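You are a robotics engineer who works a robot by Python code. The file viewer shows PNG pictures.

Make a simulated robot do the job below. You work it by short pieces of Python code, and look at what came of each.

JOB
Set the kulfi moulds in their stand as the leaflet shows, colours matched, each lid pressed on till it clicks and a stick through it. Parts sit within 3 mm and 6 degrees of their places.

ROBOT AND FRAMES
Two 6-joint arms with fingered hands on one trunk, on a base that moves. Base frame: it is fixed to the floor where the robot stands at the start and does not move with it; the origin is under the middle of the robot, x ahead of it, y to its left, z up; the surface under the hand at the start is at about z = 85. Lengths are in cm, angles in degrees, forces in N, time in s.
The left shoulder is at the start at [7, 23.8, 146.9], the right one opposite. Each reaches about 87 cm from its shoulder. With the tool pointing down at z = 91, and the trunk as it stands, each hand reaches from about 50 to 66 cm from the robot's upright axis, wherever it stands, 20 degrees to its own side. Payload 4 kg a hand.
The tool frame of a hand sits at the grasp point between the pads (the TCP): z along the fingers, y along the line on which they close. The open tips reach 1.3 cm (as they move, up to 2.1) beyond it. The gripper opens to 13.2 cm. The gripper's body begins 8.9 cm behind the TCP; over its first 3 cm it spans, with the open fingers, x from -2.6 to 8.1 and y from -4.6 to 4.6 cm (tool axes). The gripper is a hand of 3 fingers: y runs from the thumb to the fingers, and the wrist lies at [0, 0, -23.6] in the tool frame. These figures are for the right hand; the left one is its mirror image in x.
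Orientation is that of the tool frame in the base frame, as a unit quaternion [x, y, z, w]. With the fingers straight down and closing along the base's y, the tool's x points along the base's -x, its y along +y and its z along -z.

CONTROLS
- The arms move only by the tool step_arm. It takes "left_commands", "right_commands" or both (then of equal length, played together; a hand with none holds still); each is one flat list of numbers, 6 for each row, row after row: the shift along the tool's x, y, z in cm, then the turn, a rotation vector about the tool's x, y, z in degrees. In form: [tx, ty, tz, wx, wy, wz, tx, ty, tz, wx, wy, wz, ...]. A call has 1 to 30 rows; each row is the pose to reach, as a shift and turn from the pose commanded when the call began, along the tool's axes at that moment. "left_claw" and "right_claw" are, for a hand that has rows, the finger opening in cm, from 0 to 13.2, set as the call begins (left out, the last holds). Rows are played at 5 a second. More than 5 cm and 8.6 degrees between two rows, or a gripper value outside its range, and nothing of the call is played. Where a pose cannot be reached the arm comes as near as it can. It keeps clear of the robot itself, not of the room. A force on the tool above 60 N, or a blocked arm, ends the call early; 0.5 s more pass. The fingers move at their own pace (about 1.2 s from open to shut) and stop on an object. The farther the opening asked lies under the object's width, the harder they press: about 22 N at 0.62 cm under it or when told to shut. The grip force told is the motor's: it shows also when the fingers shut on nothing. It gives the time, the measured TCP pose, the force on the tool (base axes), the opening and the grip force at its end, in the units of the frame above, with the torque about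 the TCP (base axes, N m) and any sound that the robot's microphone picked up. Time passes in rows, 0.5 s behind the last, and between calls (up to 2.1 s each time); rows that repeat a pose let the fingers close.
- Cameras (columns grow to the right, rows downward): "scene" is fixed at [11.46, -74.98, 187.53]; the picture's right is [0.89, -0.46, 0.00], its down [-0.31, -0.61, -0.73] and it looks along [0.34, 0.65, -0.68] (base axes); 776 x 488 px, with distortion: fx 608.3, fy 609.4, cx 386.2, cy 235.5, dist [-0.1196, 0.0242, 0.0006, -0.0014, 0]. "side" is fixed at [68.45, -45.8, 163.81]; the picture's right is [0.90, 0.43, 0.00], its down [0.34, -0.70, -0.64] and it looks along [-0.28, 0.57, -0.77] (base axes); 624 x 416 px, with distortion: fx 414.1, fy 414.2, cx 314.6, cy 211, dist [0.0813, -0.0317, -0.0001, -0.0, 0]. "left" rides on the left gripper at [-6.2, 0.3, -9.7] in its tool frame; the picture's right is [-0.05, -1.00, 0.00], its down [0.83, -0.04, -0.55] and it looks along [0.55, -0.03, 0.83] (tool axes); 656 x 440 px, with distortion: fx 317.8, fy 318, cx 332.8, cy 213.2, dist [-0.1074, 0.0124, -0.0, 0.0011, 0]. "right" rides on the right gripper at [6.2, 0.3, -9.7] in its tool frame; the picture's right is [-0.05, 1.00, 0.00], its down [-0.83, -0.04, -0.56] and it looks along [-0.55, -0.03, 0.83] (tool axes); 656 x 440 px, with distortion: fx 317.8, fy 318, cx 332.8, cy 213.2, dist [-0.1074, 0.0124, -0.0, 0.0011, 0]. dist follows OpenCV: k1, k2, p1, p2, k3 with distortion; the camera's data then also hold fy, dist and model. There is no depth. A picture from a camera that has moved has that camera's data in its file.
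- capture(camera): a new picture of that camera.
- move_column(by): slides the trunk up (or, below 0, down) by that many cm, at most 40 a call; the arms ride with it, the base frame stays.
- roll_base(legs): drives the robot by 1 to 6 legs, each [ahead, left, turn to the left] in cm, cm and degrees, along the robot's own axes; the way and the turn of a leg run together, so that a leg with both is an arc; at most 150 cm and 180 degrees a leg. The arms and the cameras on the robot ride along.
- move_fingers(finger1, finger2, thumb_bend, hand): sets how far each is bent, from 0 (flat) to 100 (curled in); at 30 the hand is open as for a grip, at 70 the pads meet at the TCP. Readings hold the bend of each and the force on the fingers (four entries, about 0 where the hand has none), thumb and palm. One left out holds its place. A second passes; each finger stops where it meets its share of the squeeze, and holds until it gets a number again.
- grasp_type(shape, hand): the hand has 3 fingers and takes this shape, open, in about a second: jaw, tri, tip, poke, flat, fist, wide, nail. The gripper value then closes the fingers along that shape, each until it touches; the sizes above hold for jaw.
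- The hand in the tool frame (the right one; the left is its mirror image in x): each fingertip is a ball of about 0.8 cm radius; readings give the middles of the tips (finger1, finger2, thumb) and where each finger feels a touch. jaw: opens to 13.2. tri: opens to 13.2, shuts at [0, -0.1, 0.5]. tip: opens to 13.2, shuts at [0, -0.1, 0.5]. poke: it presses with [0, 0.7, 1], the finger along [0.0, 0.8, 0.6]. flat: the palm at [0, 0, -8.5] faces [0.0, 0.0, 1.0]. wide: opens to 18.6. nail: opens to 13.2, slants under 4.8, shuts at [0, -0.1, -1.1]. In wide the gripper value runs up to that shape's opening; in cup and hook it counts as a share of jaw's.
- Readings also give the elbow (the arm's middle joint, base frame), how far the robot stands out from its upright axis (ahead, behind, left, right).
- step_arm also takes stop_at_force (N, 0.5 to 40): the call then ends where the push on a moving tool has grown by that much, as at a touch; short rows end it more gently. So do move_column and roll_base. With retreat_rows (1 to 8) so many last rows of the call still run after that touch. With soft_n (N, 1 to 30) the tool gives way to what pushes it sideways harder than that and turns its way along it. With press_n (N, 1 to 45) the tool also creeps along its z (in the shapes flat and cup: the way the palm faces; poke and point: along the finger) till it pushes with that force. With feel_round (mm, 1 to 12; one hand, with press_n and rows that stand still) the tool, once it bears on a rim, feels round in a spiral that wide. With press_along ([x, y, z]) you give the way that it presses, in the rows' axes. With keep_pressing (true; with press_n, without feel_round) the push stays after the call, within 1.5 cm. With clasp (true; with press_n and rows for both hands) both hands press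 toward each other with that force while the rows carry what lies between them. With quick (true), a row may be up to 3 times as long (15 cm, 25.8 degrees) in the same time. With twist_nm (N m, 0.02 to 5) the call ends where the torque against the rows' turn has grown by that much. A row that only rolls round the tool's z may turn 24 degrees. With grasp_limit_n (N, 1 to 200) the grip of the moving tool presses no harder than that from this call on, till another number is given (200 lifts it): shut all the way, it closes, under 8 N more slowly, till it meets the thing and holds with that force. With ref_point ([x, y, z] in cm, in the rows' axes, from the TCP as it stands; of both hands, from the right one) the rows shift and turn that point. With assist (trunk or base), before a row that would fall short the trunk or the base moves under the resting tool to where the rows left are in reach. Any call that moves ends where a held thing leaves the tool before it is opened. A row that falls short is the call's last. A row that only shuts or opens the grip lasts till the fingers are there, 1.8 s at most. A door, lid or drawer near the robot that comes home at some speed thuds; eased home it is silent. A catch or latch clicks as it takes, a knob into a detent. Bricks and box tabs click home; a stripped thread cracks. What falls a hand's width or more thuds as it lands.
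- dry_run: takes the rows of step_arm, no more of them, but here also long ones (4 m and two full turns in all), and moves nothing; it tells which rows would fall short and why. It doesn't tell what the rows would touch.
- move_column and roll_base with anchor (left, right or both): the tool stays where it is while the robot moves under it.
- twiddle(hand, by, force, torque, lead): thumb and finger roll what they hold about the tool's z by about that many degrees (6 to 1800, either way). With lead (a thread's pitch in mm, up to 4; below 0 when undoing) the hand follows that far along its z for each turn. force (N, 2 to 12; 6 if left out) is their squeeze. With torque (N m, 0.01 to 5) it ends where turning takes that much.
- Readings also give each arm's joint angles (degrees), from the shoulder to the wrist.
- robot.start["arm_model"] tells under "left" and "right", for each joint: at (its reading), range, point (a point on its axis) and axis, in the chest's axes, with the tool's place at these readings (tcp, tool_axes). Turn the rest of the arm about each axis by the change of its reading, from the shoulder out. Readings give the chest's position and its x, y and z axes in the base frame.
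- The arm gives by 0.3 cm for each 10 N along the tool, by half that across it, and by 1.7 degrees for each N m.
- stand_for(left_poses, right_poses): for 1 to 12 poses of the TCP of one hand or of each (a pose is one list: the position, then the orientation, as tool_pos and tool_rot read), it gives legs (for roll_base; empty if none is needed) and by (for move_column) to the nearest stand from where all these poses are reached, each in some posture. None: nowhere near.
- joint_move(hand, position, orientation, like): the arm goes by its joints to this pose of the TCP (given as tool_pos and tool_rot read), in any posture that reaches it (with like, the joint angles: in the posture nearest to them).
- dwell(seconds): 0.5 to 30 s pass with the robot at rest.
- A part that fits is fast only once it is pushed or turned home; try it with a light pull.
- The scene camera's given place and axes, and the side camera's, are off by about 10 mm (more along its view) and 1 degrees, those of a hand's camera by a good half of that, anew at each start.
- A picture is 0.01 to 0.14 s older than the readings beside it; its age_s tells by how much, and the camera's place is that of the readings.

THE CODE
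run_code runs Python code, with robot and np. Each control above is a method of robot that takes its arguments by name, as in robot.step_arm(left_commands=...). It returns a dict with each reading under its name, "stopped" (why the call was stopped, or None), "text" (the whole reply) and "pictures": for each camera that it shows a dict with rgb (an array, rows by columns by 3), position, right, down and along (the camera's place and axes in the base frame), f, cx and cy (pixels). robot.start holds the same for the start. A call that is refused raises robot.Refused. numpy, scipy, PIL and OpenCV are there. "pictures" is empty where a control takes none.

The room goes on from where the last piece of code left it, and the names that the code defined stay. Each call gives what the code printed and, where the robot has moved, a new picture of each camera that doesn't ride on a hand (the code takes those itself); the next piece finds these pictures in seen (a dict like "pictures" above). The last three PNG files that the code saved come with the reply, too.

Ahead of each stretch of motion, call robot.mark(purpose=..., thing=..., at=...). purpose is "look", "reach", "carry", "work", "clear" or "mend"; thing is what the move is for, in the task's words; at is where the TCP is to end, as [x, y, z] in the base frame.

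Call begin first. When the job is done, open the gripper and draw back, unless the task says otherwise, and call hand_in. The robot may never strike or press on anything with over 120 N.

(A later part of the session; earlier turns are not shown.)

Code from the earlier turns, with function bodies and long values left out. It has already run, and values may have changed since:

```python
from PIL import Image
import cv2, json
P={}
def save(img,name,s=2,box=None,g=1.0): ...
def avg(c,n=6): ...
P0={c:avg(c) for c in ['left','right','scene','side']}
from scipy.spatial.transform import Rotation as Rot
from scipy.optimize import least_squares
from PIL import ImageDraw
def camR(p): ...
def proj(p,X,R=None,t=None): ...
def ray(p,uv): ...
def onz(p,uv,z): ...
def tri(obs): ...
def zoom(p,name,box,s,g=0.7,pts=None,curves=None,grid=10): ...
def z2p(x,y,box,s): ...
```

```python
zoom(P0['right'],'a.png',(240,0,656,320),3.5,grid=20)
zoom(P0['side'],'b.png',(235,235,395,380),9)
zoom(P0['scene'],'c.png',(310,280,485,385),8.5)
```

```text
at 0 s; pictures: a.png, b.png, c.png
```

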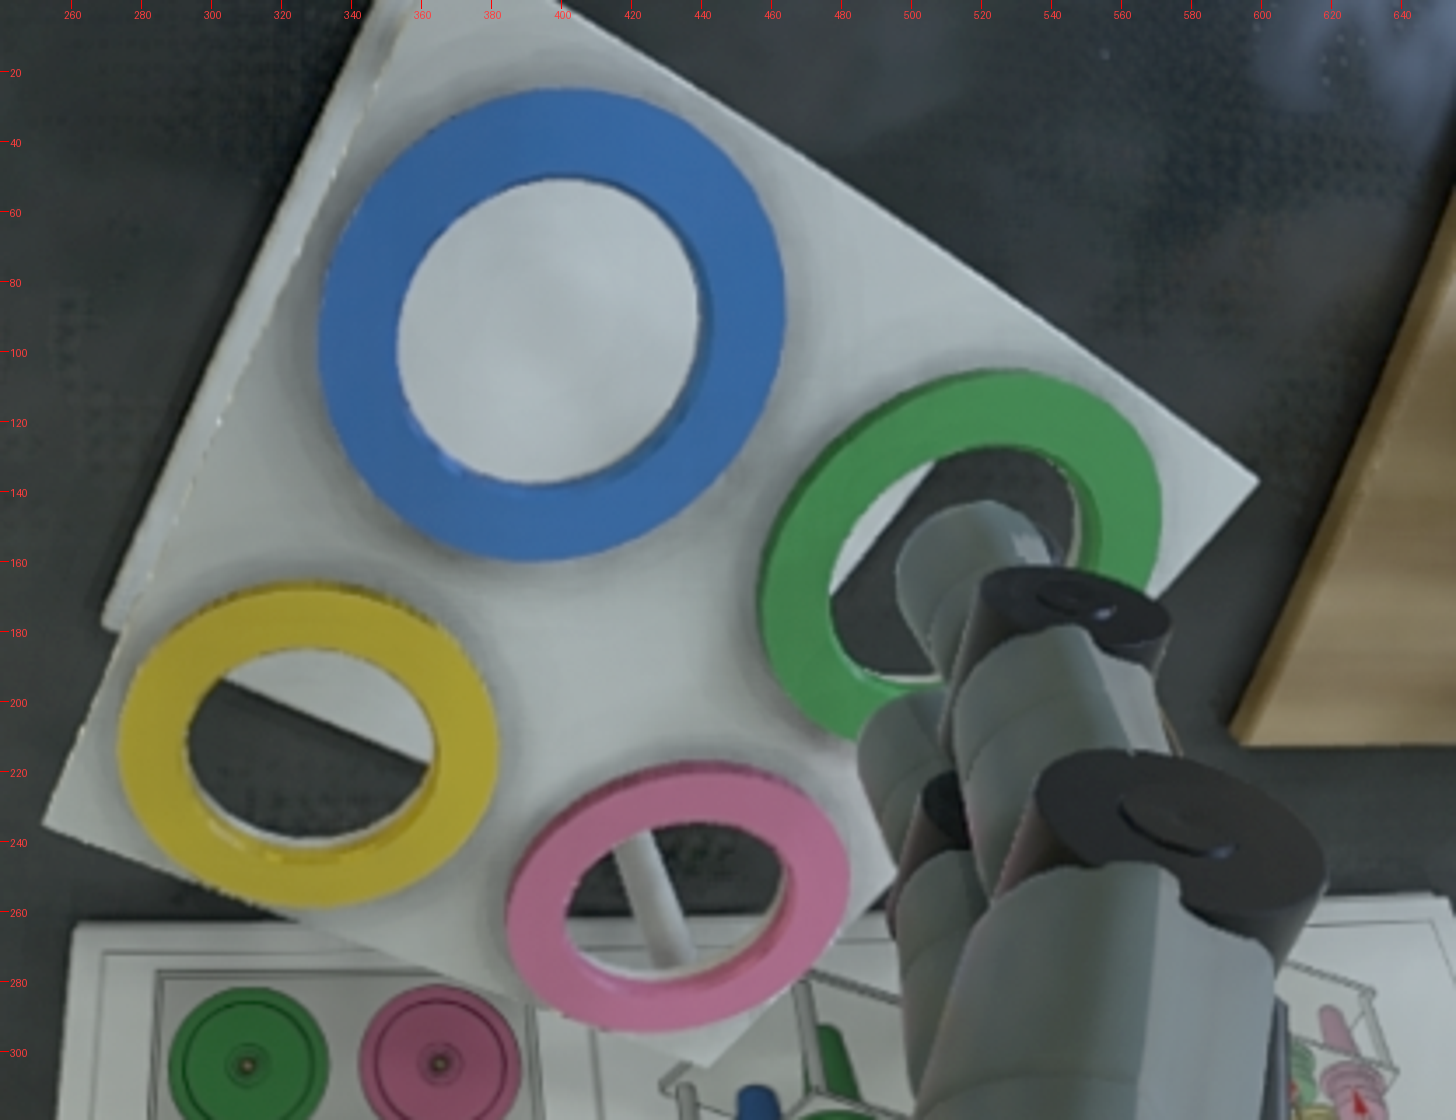

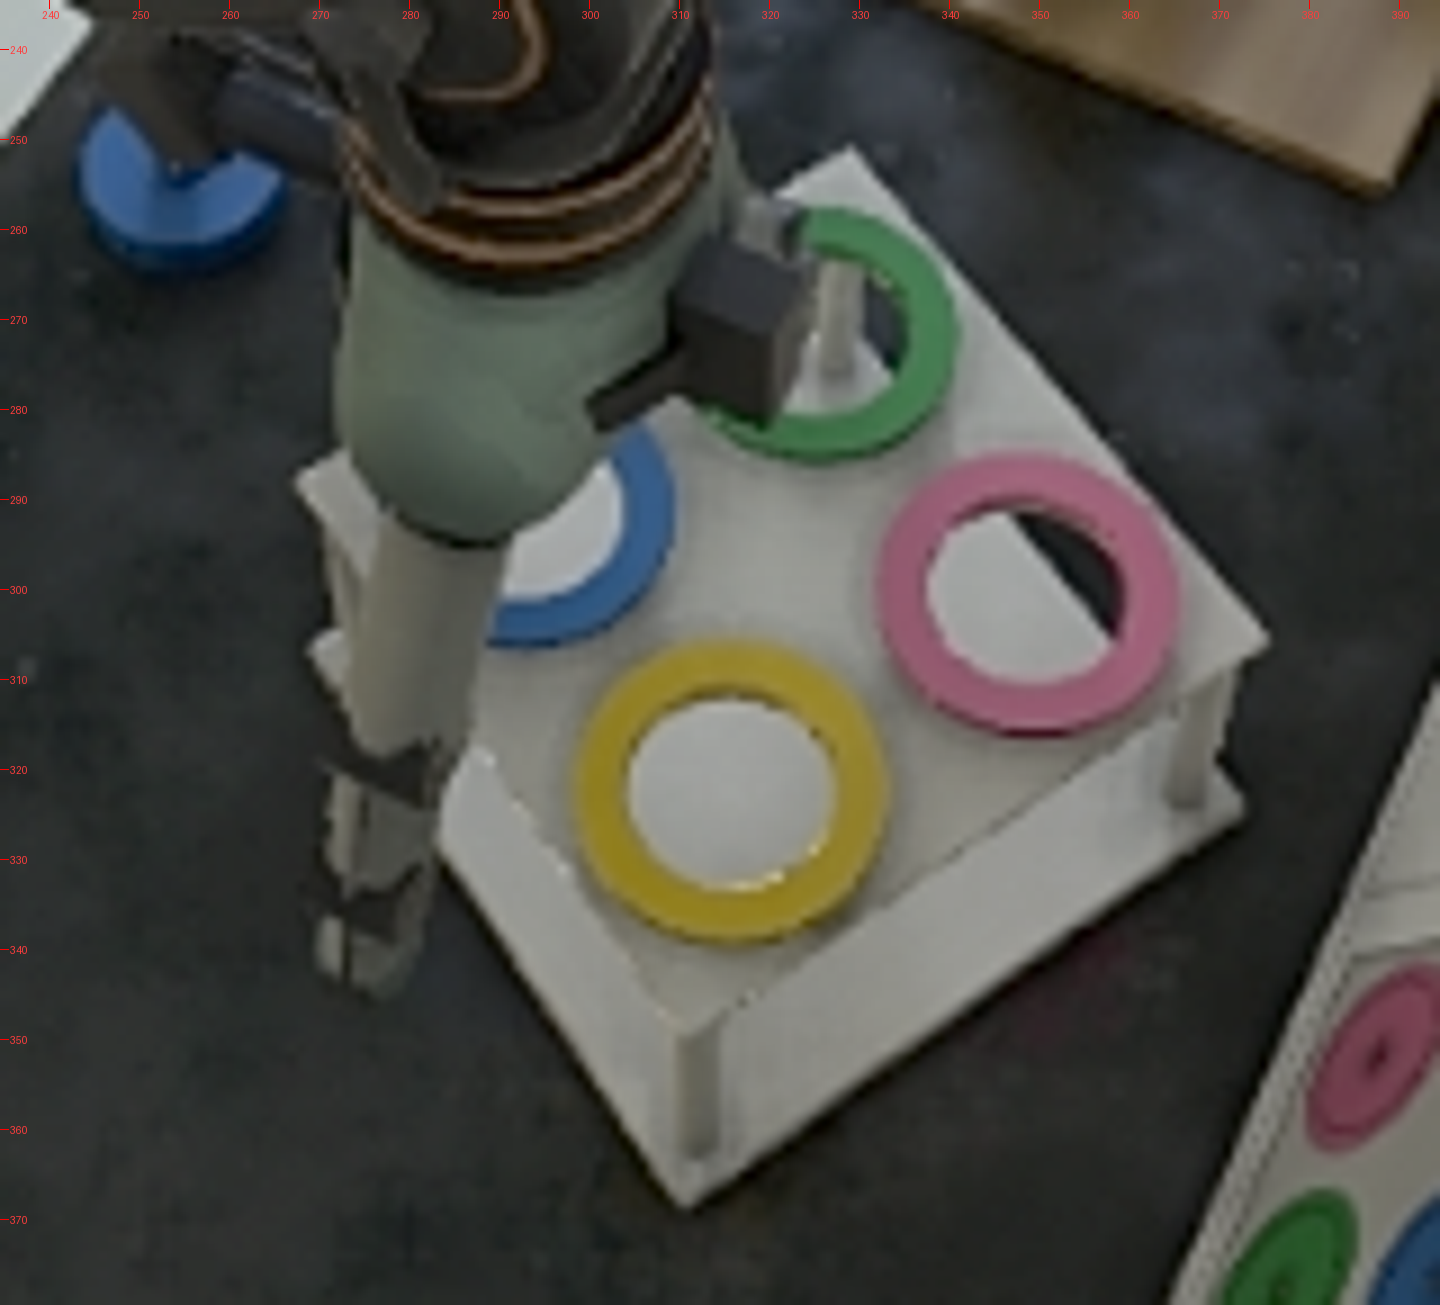

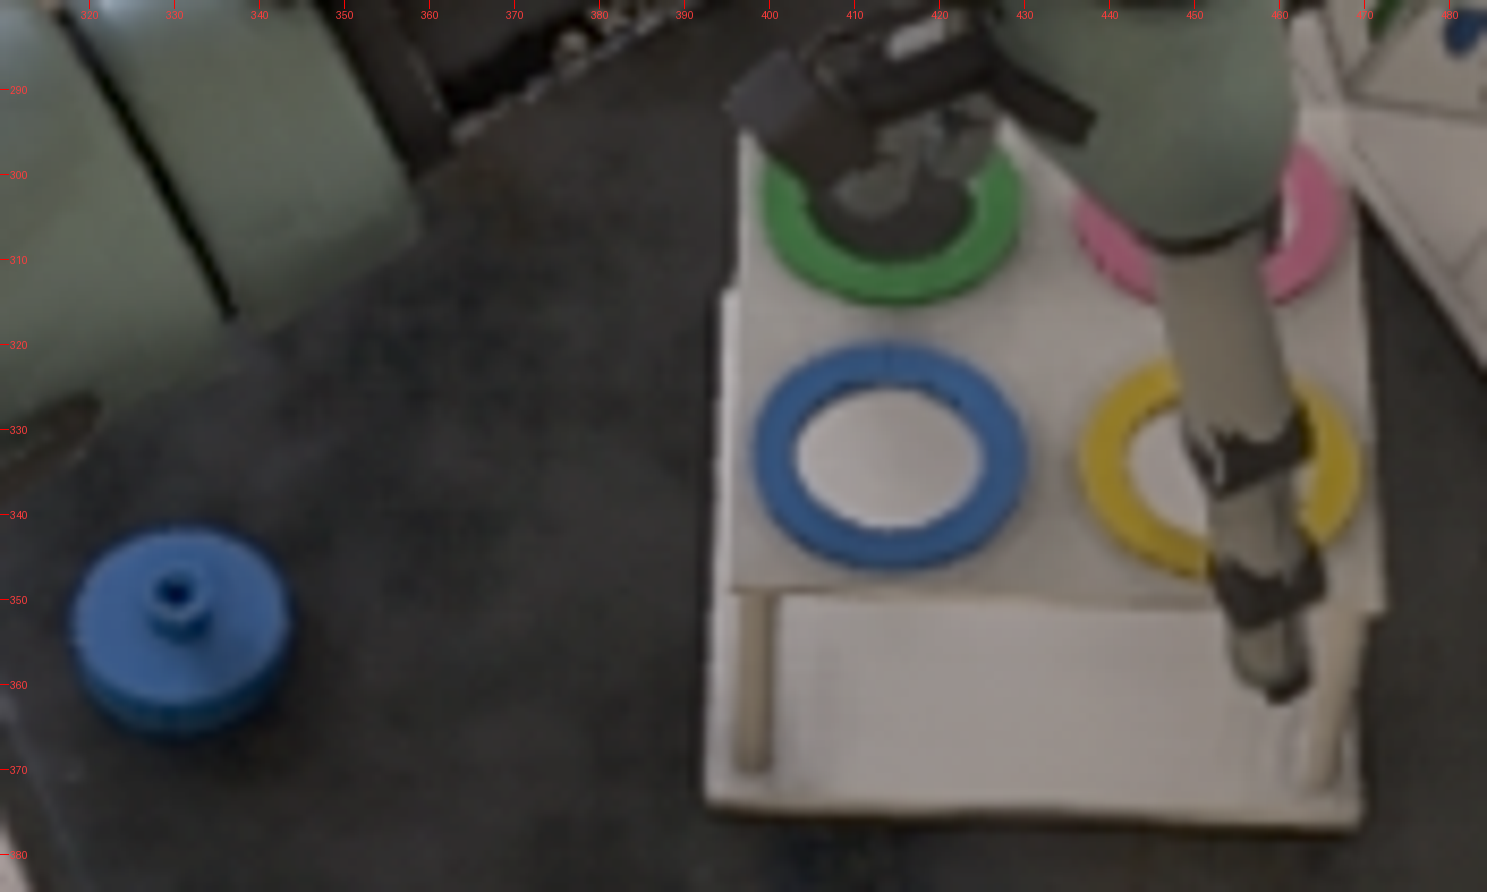

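```python
bL=((215,0),3.5);bS=((290,125),9);bC=((262,155),9)
bR=((240,0),3.5);bS2=((235,235),9);bC2=((310,280),8.5)
Z=lambda b,x,y:z2p(x,y,b[0],b[1])
F={
'm_green':{'left':Z(bL,401,494),'side':Z(bS,941,101),'scene':Z(bC,613,222)},
'm_blue':{'left':Z(bL,753,525),'side':Z(bS,841,269),'scene':Z(bC,715,389)},
'm_pink':{'left':Z(bL,1074,560),'side':Z(bS,728,448),'scene':Z(bC,826,564)},
'm_yellow':{'left':Z(bL,1351,592),'side':Z(bS,606,643),'scene':Z(bC,945,752)},
'l_green':{'left':Z(bL,121,563),'side':Z(bS,812,104),'scene':Z(bC,333,359)},
'l_pink':{'left':Z(bL,745,898),'side':Z(bS,142,432),'scene':Z(bC,184,993)},
'l_yellow':{'side':Z(bS,1258,313),'scene':Z(bC,872,264)},
'l_blue':{'left':Z(bL,1369,898),'scene':Z(bC2,176,591)},
's1':{'left':Z(bL,957,171),'side':Z(bS,1174,157),'scene':Z(bC,966,101)},
's2':{'left':Z(bL,1158,207),'side':Z(bS,1131,232),'scene':Z(bC,1017,168)},
's3':{'left':Z(bL,1345,241),'side':Z(bS,1089,313),'scene':Z(bC,1067,238)},
's4':{'left':Z(bL,1506,277),'side':Z(bS,1044,399),'scene':Z(bC,1117,309)},
'h1':{'left':Z(bL,727,111),'side':Z(bS,1084,496),'scene':Z(bC,975,461)},
'h4':{'side':Z(bS,962,722),'scene':Z(bC,1116,668)},
'b_nl':{'left':Z(bL,240,776),'side':Z(bS,512,123),'scene':Z(bC,88,555)},
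'b_fr':{'left':Z(bL,1400,107),'side':Z(bS,889,1174),'right':Z(bR,1240,744)},
'blk1':{'side':Z(bS,882,752),'scene':Z(bC,1096,736),'left':Z(bL,1143,245)},
'blk2':{'side':Z(bS,990,794),'scene':Z(bC,1198,702),'left':Z(bL,1190,118)},
'st_g':{'right':Z(bR,1260,481),'side':Z(bS2,851,147)},
'st_y':{'right':Z(bR,42,824),'side':Z(bS2,697,1036),'scene':Z(bC2,1385,609)},
'st_p':{'right':Z(bR,708,1066),'side':Z(bS2,1270,638)},
'st_b':{'side':Z(bS2,296,484),'scene':Z(bC2,731,586)},
}
for k,v in F.items():
    X,e=tri([(P0[c],uv) for c,uv in v.items()]);print(k,X,e)
s=robot.start
for h in ['left','right']:
    R=Rot.from_quat(s[h+'_tool_rot']).as_matrix()
    tips=np.array(s[h+'_fingertips'])@R.T+s[h+'_tool_pos']
    print(h,tips)
    for c in P0: print(c,proj(P0[c],tips))
```

```text
m_green [52.39 33.52 97.72] [array([1.4, 5.9]), array([ 3.1, -1.3]), array([-0.3,  2.5])]
m_blue [52.09 26.48 97.31] [array([1.5, 4.5]), array([ 2.9, -1.1]), array([-0.6,  2.3])]
m_pink [51.76 19.27 97.08] [array([2.1, 3.8]), array([ 3.1, -0.8]), array([-1. ,  2.3])]
m_yellow [51.46 12.   96.88] [array([2.4, 3.7]), array([ 3.2, -0.5]), array([-1.3,  2.3])]
l_green [46.79 41.34 89.51] [array([-0.2,  4.9]), array([ 2.3, -1. ]), array([0.4, 2.3])]
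l_pink [34.5  20.71 88.59] [array([-0.2,  4.6]), array([ 2.7, -0.1]), array([0. , 2.4])]
l_yellow [61.12 35.7  91.81] [array([ 0.6, -1.8]), array([0.6, 1.7])]
l_blue [35.36 -4.74 87.98] [array([-0.6,  0.6]), array([0.5, 0. ])]
s1 [ 59.49  27.   103.57] [array([5.3, 1.9]), array([ 3.1, -1.6]), array([-1.4,  2.5])]
s2 [ 59.39  24.11 103.4 ] [array([6.4, 1.4]), array([ 3.3, -1.3]), array([-1.9,  2.6])]
s3 [ 59.31  21.15 103.24] [array([6.2, 1.5]), array([ 3.2, -1.2]), array([-1.9,  2.6])]
s4 [ 59.2   18.2  103.06] [array([6.3, 1.3]), array([ 3.2, -1.4]), array([-1.8,  2.9])]
h1 [59.45 26.9  91.78] [array([3.2, 1.1]), array([ 2.7, -1.2]), array([-1.4,  1.9])]
h4 [58.8  16.36 93.34] [array([ 0.3, -1.2]), array([0.5, 1.1])]
b_nl [38.27 38.58 87.68] [array([-0.7,  4.6]), array([ 2.3, -0.7]), array([0.4, 2.6])]
b_fr [61.45  6.85 86.02] [array([-0.5,  2.6]), array([1.1, 3.3]), array([ 8.2, -0.3])]
blk1 [57.61 16.36 91.28] [array([ 2.8, -0.4]), array([-1.8,  1.7]), array([3.1, 1.4])]
blk2 [60.48 16.21 91.33] [array([ 2.8, -0.6]), array([-1.9,  1.8]), array([3.5, 0.8])]
st_g [51.   -2.97 94.1 ] [array([15.2, -1.6]), array([-0.1,  3.4])]
st_y [ 56.56 -22.03  94.41] [array([1.1, 8.3]), array([0.4, 1.2]), array([-2.7,  1.4])]
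st_p [63.25 -9.8  93.93] [array([6.3, 2.1]), array([-1. ,  2.3])]
st_b [ 44.24 -15.61  95.67] [array([ 0. , -0.3]), array([0.2, 0.2])]
left [[ 55.35  40.83 107.59]
 [ 52.96  40.85 107.61]
 [ 54.2   25.97 107.74]]
left [[134.14 165.13]
 [149.59 218.83]
 [522.25 211.3 ]]
right [[1586423.82  144081.34]
 [9910932.13  562981.71]
 [ 529291.74   61821.46]]
scene [[326.01 128.66]
 [316.7  131.13]
 [347.58 162.16]]
side [[426.74  85.53]
 [416.69  82.87]
 [401.23 120.97]]
right [[ 50.4   -9.76  98.17]
 [ 52.79  -9.81  98.23]
 [ 51.61 -24.65  98.24]]
left [[ 795.31  205.86]
 [ 821.87  183.39]
 [1003.59  201.59]]
right [[536.92 161.62]
 [519.39 217.08]
 [144.3  208.74]]
scene [[409.87 306.67]
 [420.85 302.28]
 [456.51 361.01]]
side [[311.37 268.61]
 [323.02 273.6 ]
 [277.57 343.11]]
at 0 s; pictures: none, as the robot has not moved
```

```python
def sph(p,X,r,n=40):
    d=X-p['position'];D=np.linalg.norm(d);d=d/D
    a=np.cross(d,[0.3,0.2,1]);a/=np.linalg.norm(a);b=np.cross(d,a)
    t=np.linspace(0,2*np.pi,n,endpoint=False)
    rr=r*np.sqrt(1-(r/D)**2);c=X-d*r*r/D
    return proj(p,c+rr*(np.outer(np.cos(t),a)+np.outer(np.sin(t),b)))
def tipsW(s,h):
    R=Rot.from_quat(s[h+'_tool_rot']).as_matrix()
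    return np.array(s[h+'_fingertips'])@R.T+s[h+'_tool_pos']
ims=[]
for h in ['left','right']:
    T=tipsW(s,h);cv=[sph(P0[h],X,0.8) for X in T]
    ims.append([zoom(P0[h],None,(90,130,200,260),6,curves=cv),zoom(P0[h],None,(475,130,585,260),6,curves=cv)])
def mont(ims,name):
    W=max(sum(i.width for i in r) for r in ims);H=sum(max(i.height for i in r) for r in ims)
    o=Image.new('RGB',(W,H));y=0
    for r in ims:
        x=0
        for i in r:o.paste(i,(x,y));x+=i.width
        y+=max(i.height for i in r)
    o.save(name)
mont(ims,'a.png')
T=np.r_[tipsW(s,'left'),tipsW(s,'right')]
cs=[sph(P0['scene'],X,0.8,16) for X in T];cd=[sph(P0['side'],X,0.8,16) for X in T]
mont([[zoom(P0['scene'],None,(300,100,370,175),9,curves=cs),zoom(P0['scene'],None,(395,290,475,375),9,curves=cs)],[zoom(P0['side'],None,(385,60,450,135),9,curves=cd),zoom(P0['side'],None,(260,255,340,355),8,curves=cd)]],'b.png')
```

```text
at 0 s; pictures: a.png, b.png
```

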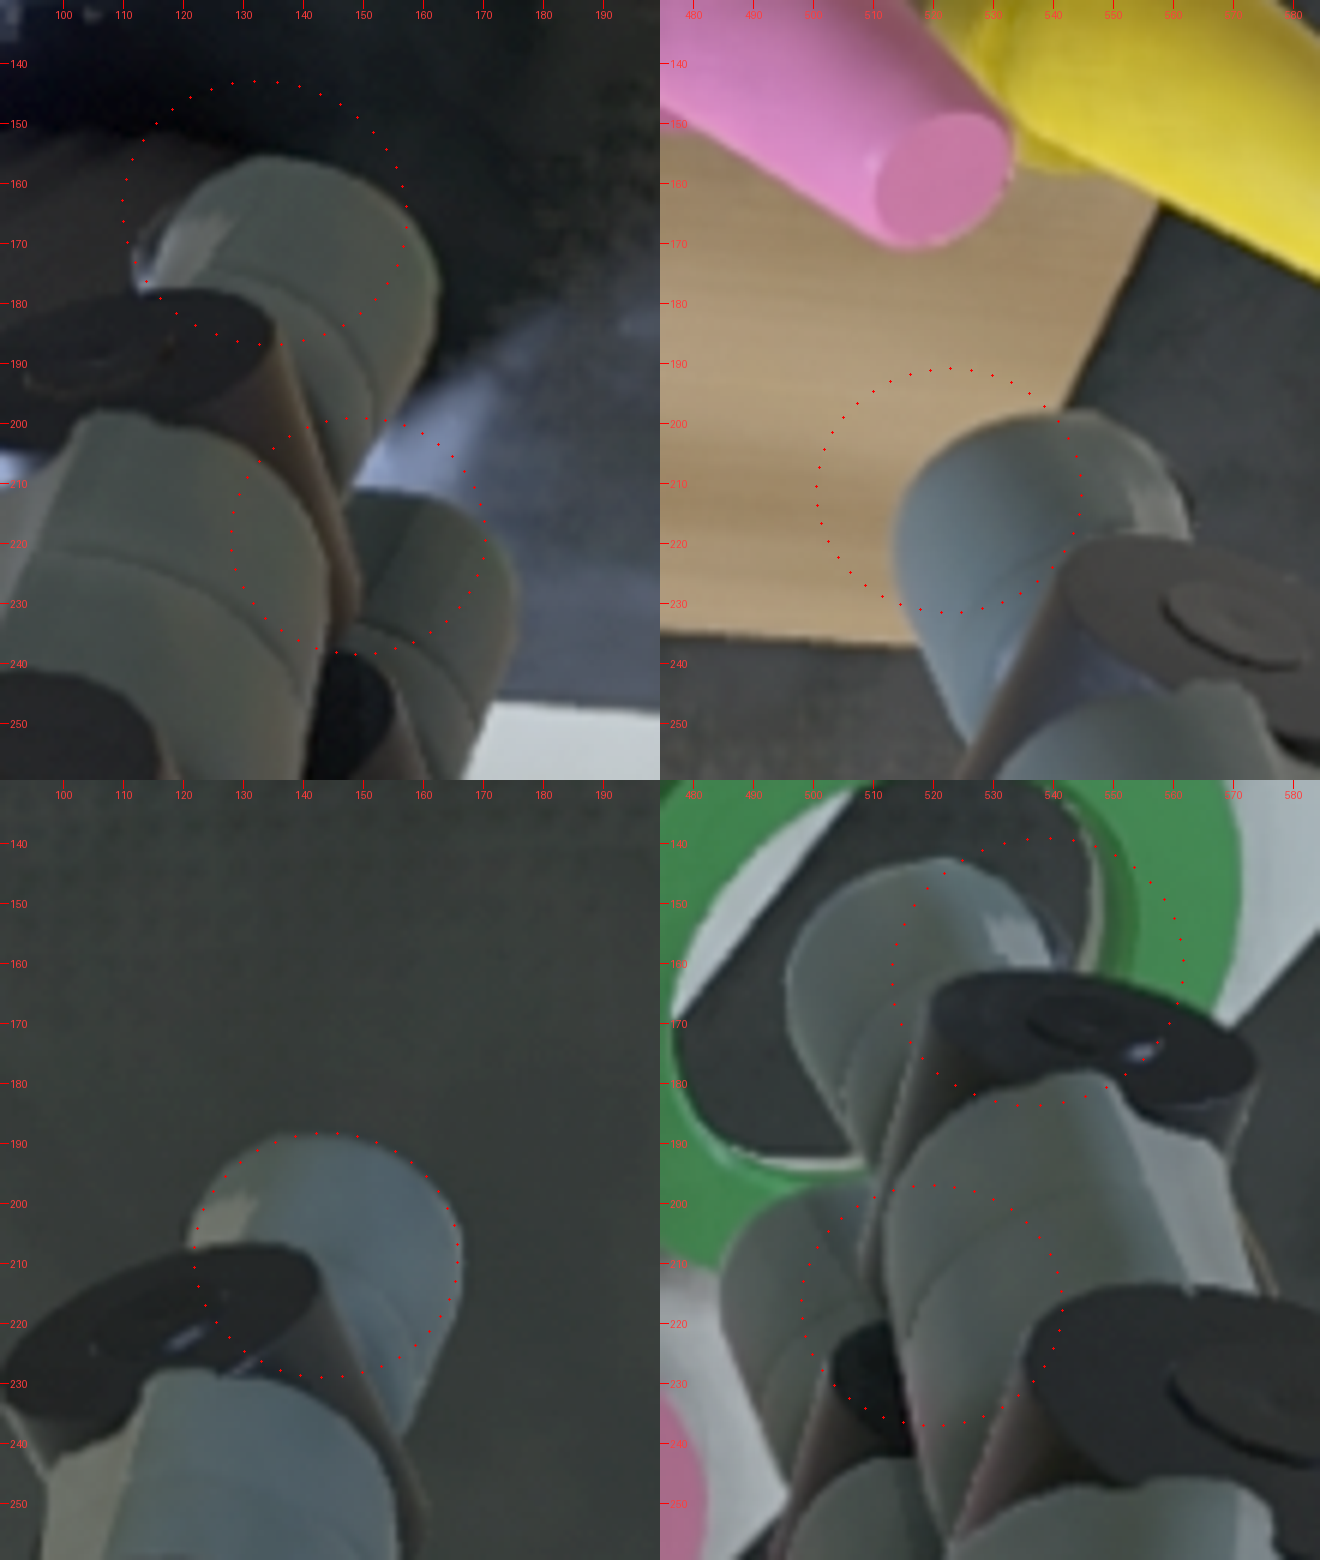

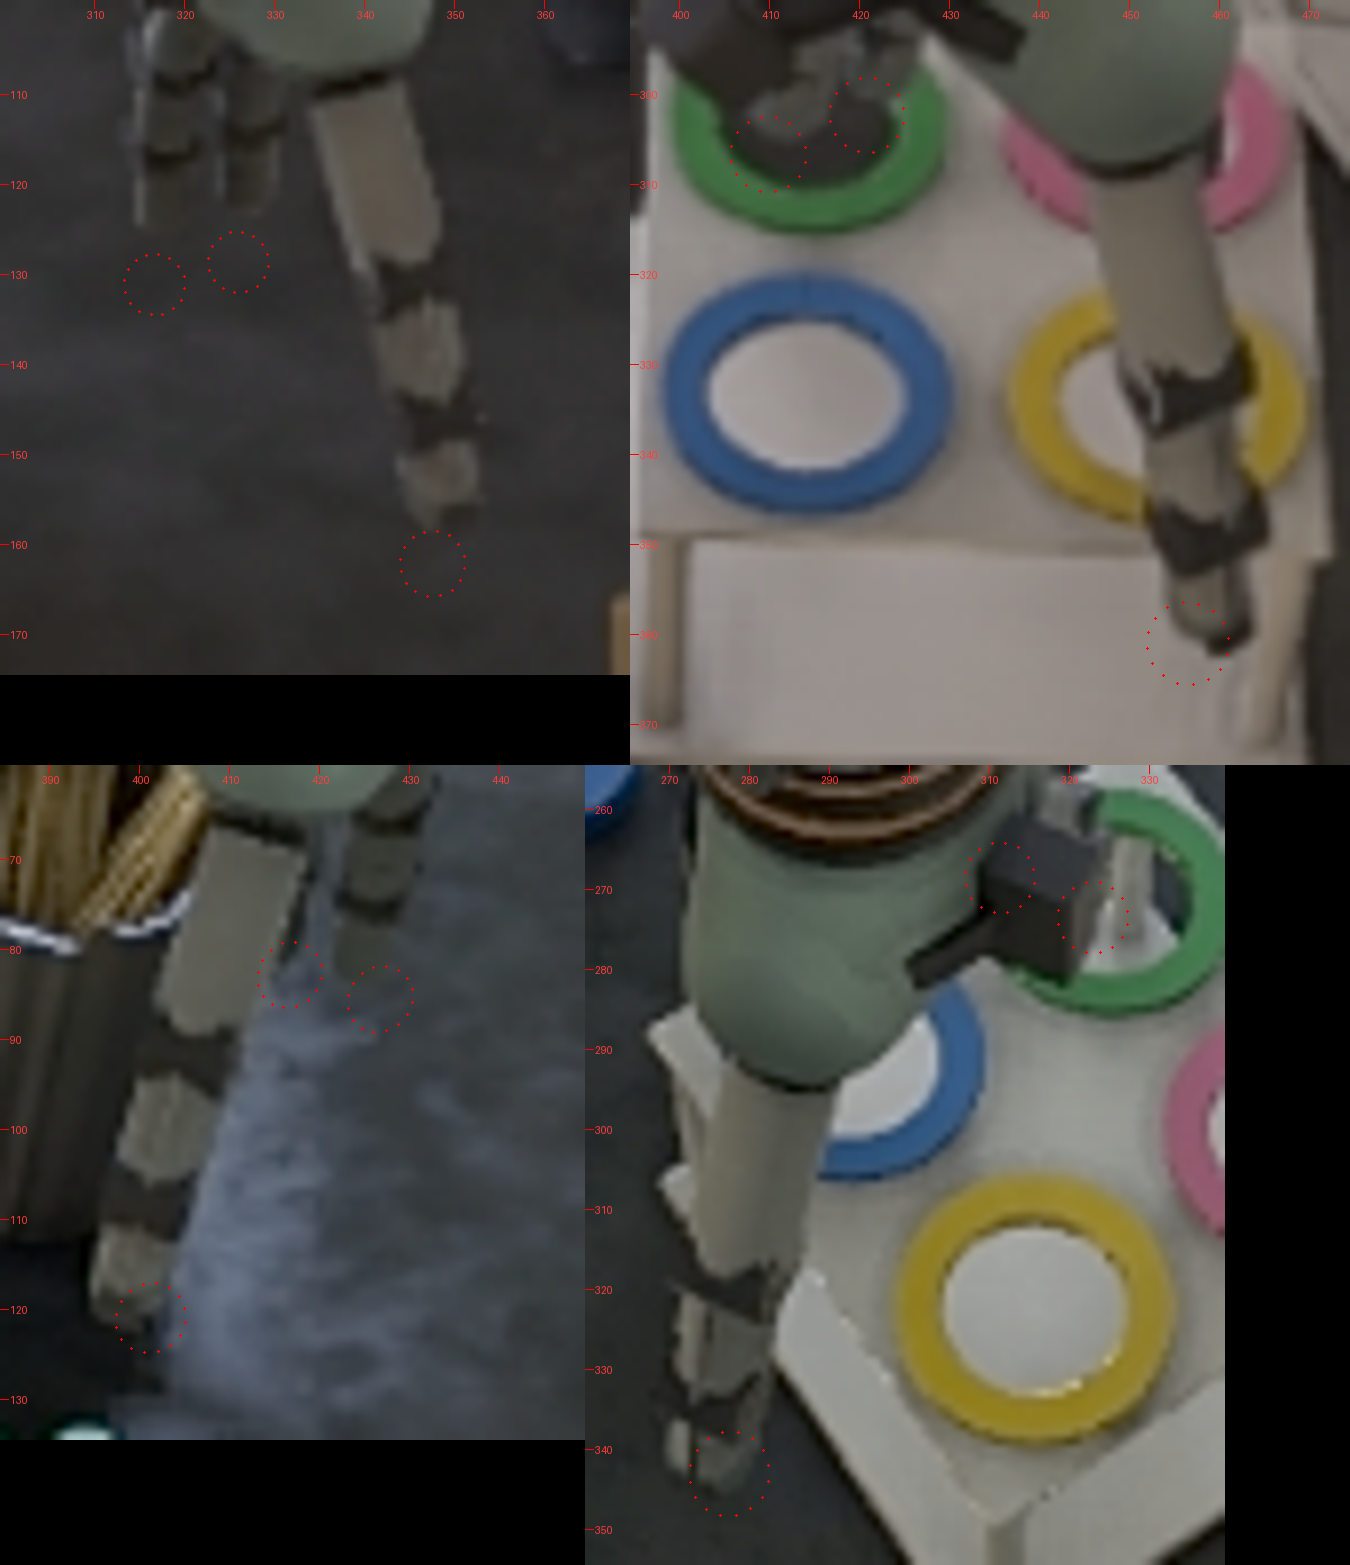

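```python
CAMS=['left','right','scene','side']
def corr(p,cam,c):
    R=camR(p); t=p['position']+R@c[:3]; R2=R@Rot.from_rotvec(np.radians(c[3:])).as_matrix()
    q=dict(p);q['position']=t;q['right'],q['down'],q['along']=R2.T;return q
class BA:
    def __init__(s): s.v={};s.res=[]
    def add(s,k,x): s.v[k]=np.atleast_1d(np.array(x,float))
    def solve(s,loss='soft_l1',fixed=()):
        keys=[k for k in s.v if k not in fixed];x0=np.concatenate([s.v[k] for k in keys])
        def un(x):
            v=dict(s.v);i=0
            for k in keys:n=len(s.v[k]);v[k]=x[i:i+n];i+=n
            return v
        f=lambda x:(lambda v:np.concatenate([np.ravel(r(v)) for n,r in s.res]))(un(x))
        o=least_squares(f,x0,loss=loss,f_scale=1.5,x_scale='jac',max_nfev=40)
        s.v=un(o.x);J=o.jac;C=np.linalg.pinv(J.T@J);s.sd=un(np.sqrt(np.abs(np.diag(C))));return o.cost
ba=BA()
for c in CAMS:
    ba.add(c,np.zeros(6));sg=np.array([1,1,1.5,1,1,1])*(0.8 if c in('scene','side') else 0.45)
    ba.res.append(('prior'+c,lambda v,c=c,sg=sg:v[c]/sg))
for k,o in F.items():
    ba.add(k,tri([(P0[c],uv) for c,uv in o.items()])[0])
    for c,uv in o.items():
        ba.res.append((k+c,lambda v,k=k,c=c,uv=uv:(proj(corr(P0[c],c,v[c]),v[k])[0]-uv)/(0.7 if c in('left','right') else 0.4)))
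for grp,sg in [(['m_green','m_blue','m_pink','m_yellow'],.02),(['l_green','l_pink','l_blue'],.02),(['s1','s2','s3','s4'],.03),(['h1','h4','blk1','blk2'],.1),(['b_nl','b_fr'],.05),(['st_g','st_y','st_p','st_b'],.03)]:
    ba.res.append(('z',lambda v,grp=grp,sg=sg:np.diff([v[k][2] for k in grp])/sg))
TL,TR=tipsW(s,'left'),tipsW(s,'right')
tipobs=[('left',TL[0],(138.5,177),3),('left',TL[1],(154.5,230.5),3),('left',TL[2],(535,218.5),3),('right',TR[2],(144.5,208.7),3),('right',TR[0],(519.5,164.5),3),('right',TR[1],(506,217),3),
('scene',TL[2],(348,154),1.5),('scene',TL[0],(327,120),2),('scene',TL[1],(317.7,122),2),('scene',TR[2],(458.3,357.3),1.5),('scene',TR[0],(412,300.5),1.5),('side',TL[2],(398.7,118.5),1.5),('side',TR[2],(275.3,340),1.5),('side',TL[0],(424.7,80.5),2)]
for c,X,uv,sg in tipobs:
    ba.res.append(('tip'+c,lambda v,c=c,X=X,uv=uv,sg=sg:(proj(corr(P0[c],c,v[c]),X)[0]-uv)/sg))
print(ba.solve())
for k in ba.v:print(k,ba.v[k],ba.sd[k])
for n,r in ba.res:
    e=np.ravel(r(ba.v))
    if np.abs(e).max()>1.5:print(n,e)
```

```text
13.534949118759396
left [-0.45 -0.38  0.25 -0.04  0.29  0.53] [0.1  0.08 0.1  0.23 0.24 0.16]
right [ 0.34  0.01 -0.5   0.02 -0.06  0.05] [0.11 0.1  0.11 0.32 0.29 0.21]
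scene [-0.36 -0.02  1.85 -0.66  0.04 -0.28] [0.48 0.47 0.46 0.21 0.21 0.18]
side [ 0.09  0.02  0.07 -0.48  0.21  0.17] [0.35 0.32 0.29 0.2  0.23 0.17]
m_green [52.34 33.92 95.74] [0.09 0.09 0.11]
m_blue [52.03 26.52 95.74] [0.08 0.08 0.11]
m_pink [51.69 19.11 95.74] [0.08 0.09 0.11]
m_yellow [51.39 11.74 95.74] [0.08 0.1  0.11]
l_green [46.69 42.01 87.23] [0.12 0.15 0.18]
l_pink [34.36 20.65 87.23] [0.12 0.13 0.18]
l_yellow [61.65 38.   88.05] [0.14 0.33 0.32]
l_blue [34.86 -5.38 87.23] [0.13 0.16 0.18]
s1 [ 59.56  26.99 101.95] [0.07 0.08 0.1 ]
s2 [ 59.43  24.02 101.94] [0.07 0.09 0.1 ]
s3 [ 59.33  20.97 101.93] [0.07 0.09 0.1 ]
s4 [ 59.2   17.99 101.91] [0.07 0.1  0.1 ]
h1 [59.57 26.99 89.96] [0.09 0.09 0.14]
h4 [59.18 18.02 89.95] [0.11 0.14 0.15]
b_nl [38.11 38.95 85.77] [0.14 0.14 0.16]
b_fr [61.67  6.98 85.78] [0.11 0.11 0.15]
blk1 [57.63 16.16 89.93] [0.09 0.1  0.13]
blk2 [60.55 16.   89.95] [0.09 0.1  0.13]
st_g [51.24 -2.54 93.48] [0.08 0.11 0.13]
st_y [ 56.73 -22.12  93.48] [0.11 0.09 0.13]
st_p [63.78 -9.59 93.48] [0.13 0.1  0.13]
st_b [ 44.2  -15.16  93.49] [0.11 0.11 0.13]
priorscene [-0.45 -0.02  1.54 -0.82  0.05 -0.35]
s4side [-0.06 -1.59]
at 0 s; pictures: none, as the robot has not moved
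```

```python
CC={c:ba.v[c].copy() for c in CAMS}
def cp(p,c): return corr(p,c,CC[c])
Q0={c:cp(P0[c],c) for c in CAMS}
def circ(C,r,n=48,ax=(0,0,1),t=None):
    ax=np.array(ax,float);ax/=np.linalg.norm(ax)
    a=np.cross([0,1,0],ax) if abs(ax[1])<0.9 else np.cross([0,0,1],ax);a/=np.linalg.norm(a);b=np.cross(ax,a)
    if t is None:t=np.linspace(0,2*np.pi,n,endpoint=False)
    return np.array(C)+r*(np.outer(np.cos(t),a)+np.outer(np.sin(t),b))
# rectified top views
def topview(p,z,x0,x1,y0,y1,s=60,g=0.7):
    xs=x1-(np.arange(int((x1-x0)*s))+.5)/s; ys=y1-(np.arange(int((y1-y0)*s))+.5)/s
    X,Y=np.meshgrid(xs,ys,indexing='ij')
    uv=proj(p,np.c_[X.ravel(),Y.ravel(),np.full(X.size,z)]).reshape(X.shape+(2,)).astype(np.float32)
    im=cv2.remap(p['rgb'],uv[...,0],uv[...,1],cv2.INTER_CUBIC)
    im=Image.fromarray((255*(im/255.)**g).astype(np.uint8));d=ImageDraw.Draw(im)
    for x in range(int(np.ceil(x0)),int(x1)+1):
        d.line([0,(x1-x)*s,8,(x1-x)*s],fill=(255,0,0));d.text((10,(x1-x)*s-5),str(x),fill=(255,0,0))
    for y in range(int(np.ceil(y0)),int(y1)+1):
        d.line([(y1-y)*s,0,(y1-y)*s,8],fill=(255,0,0));d.text(((y1-y)*s-6,10),str(y),fill=(255,0,0))
    return im
topview(Q0['right'],93.8,43,65,-23,-1,55).save('a.png')
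def mould_curves(p,b,ax=(0,0,1),prof=None):
    return [proj(p,circ(np.array(b)+np.array(ax)*h,r,24,ax)) for h,r in prof]
prof=[(0,2.1),(2.2,2.1),(2.2,2.55),(2.5,2.55),(2.5,2.0),(10,1.0)]
cols=['green','blue','pink','yellow']
def allm(p): return sum([mould_curves(p,[*ba.v['m_'+k][:2],85.76],prof=prof) for k in cols],[])
zoom(Q0['left'],'b.png',(290,70,620,190),4.8,curves=allm(Q0['left']),grid=20)
mont([[zoom(Q0['side'],None,(335,125,405,235),11,curves=allm(Q0['side'])),zoom(Q0['scene'],None,(315,170,380,270),12,curves=allm(Q0['scene']))]],'c.png')
```

```text
at 0 s; pictures: a.png, b.png, c.png
```

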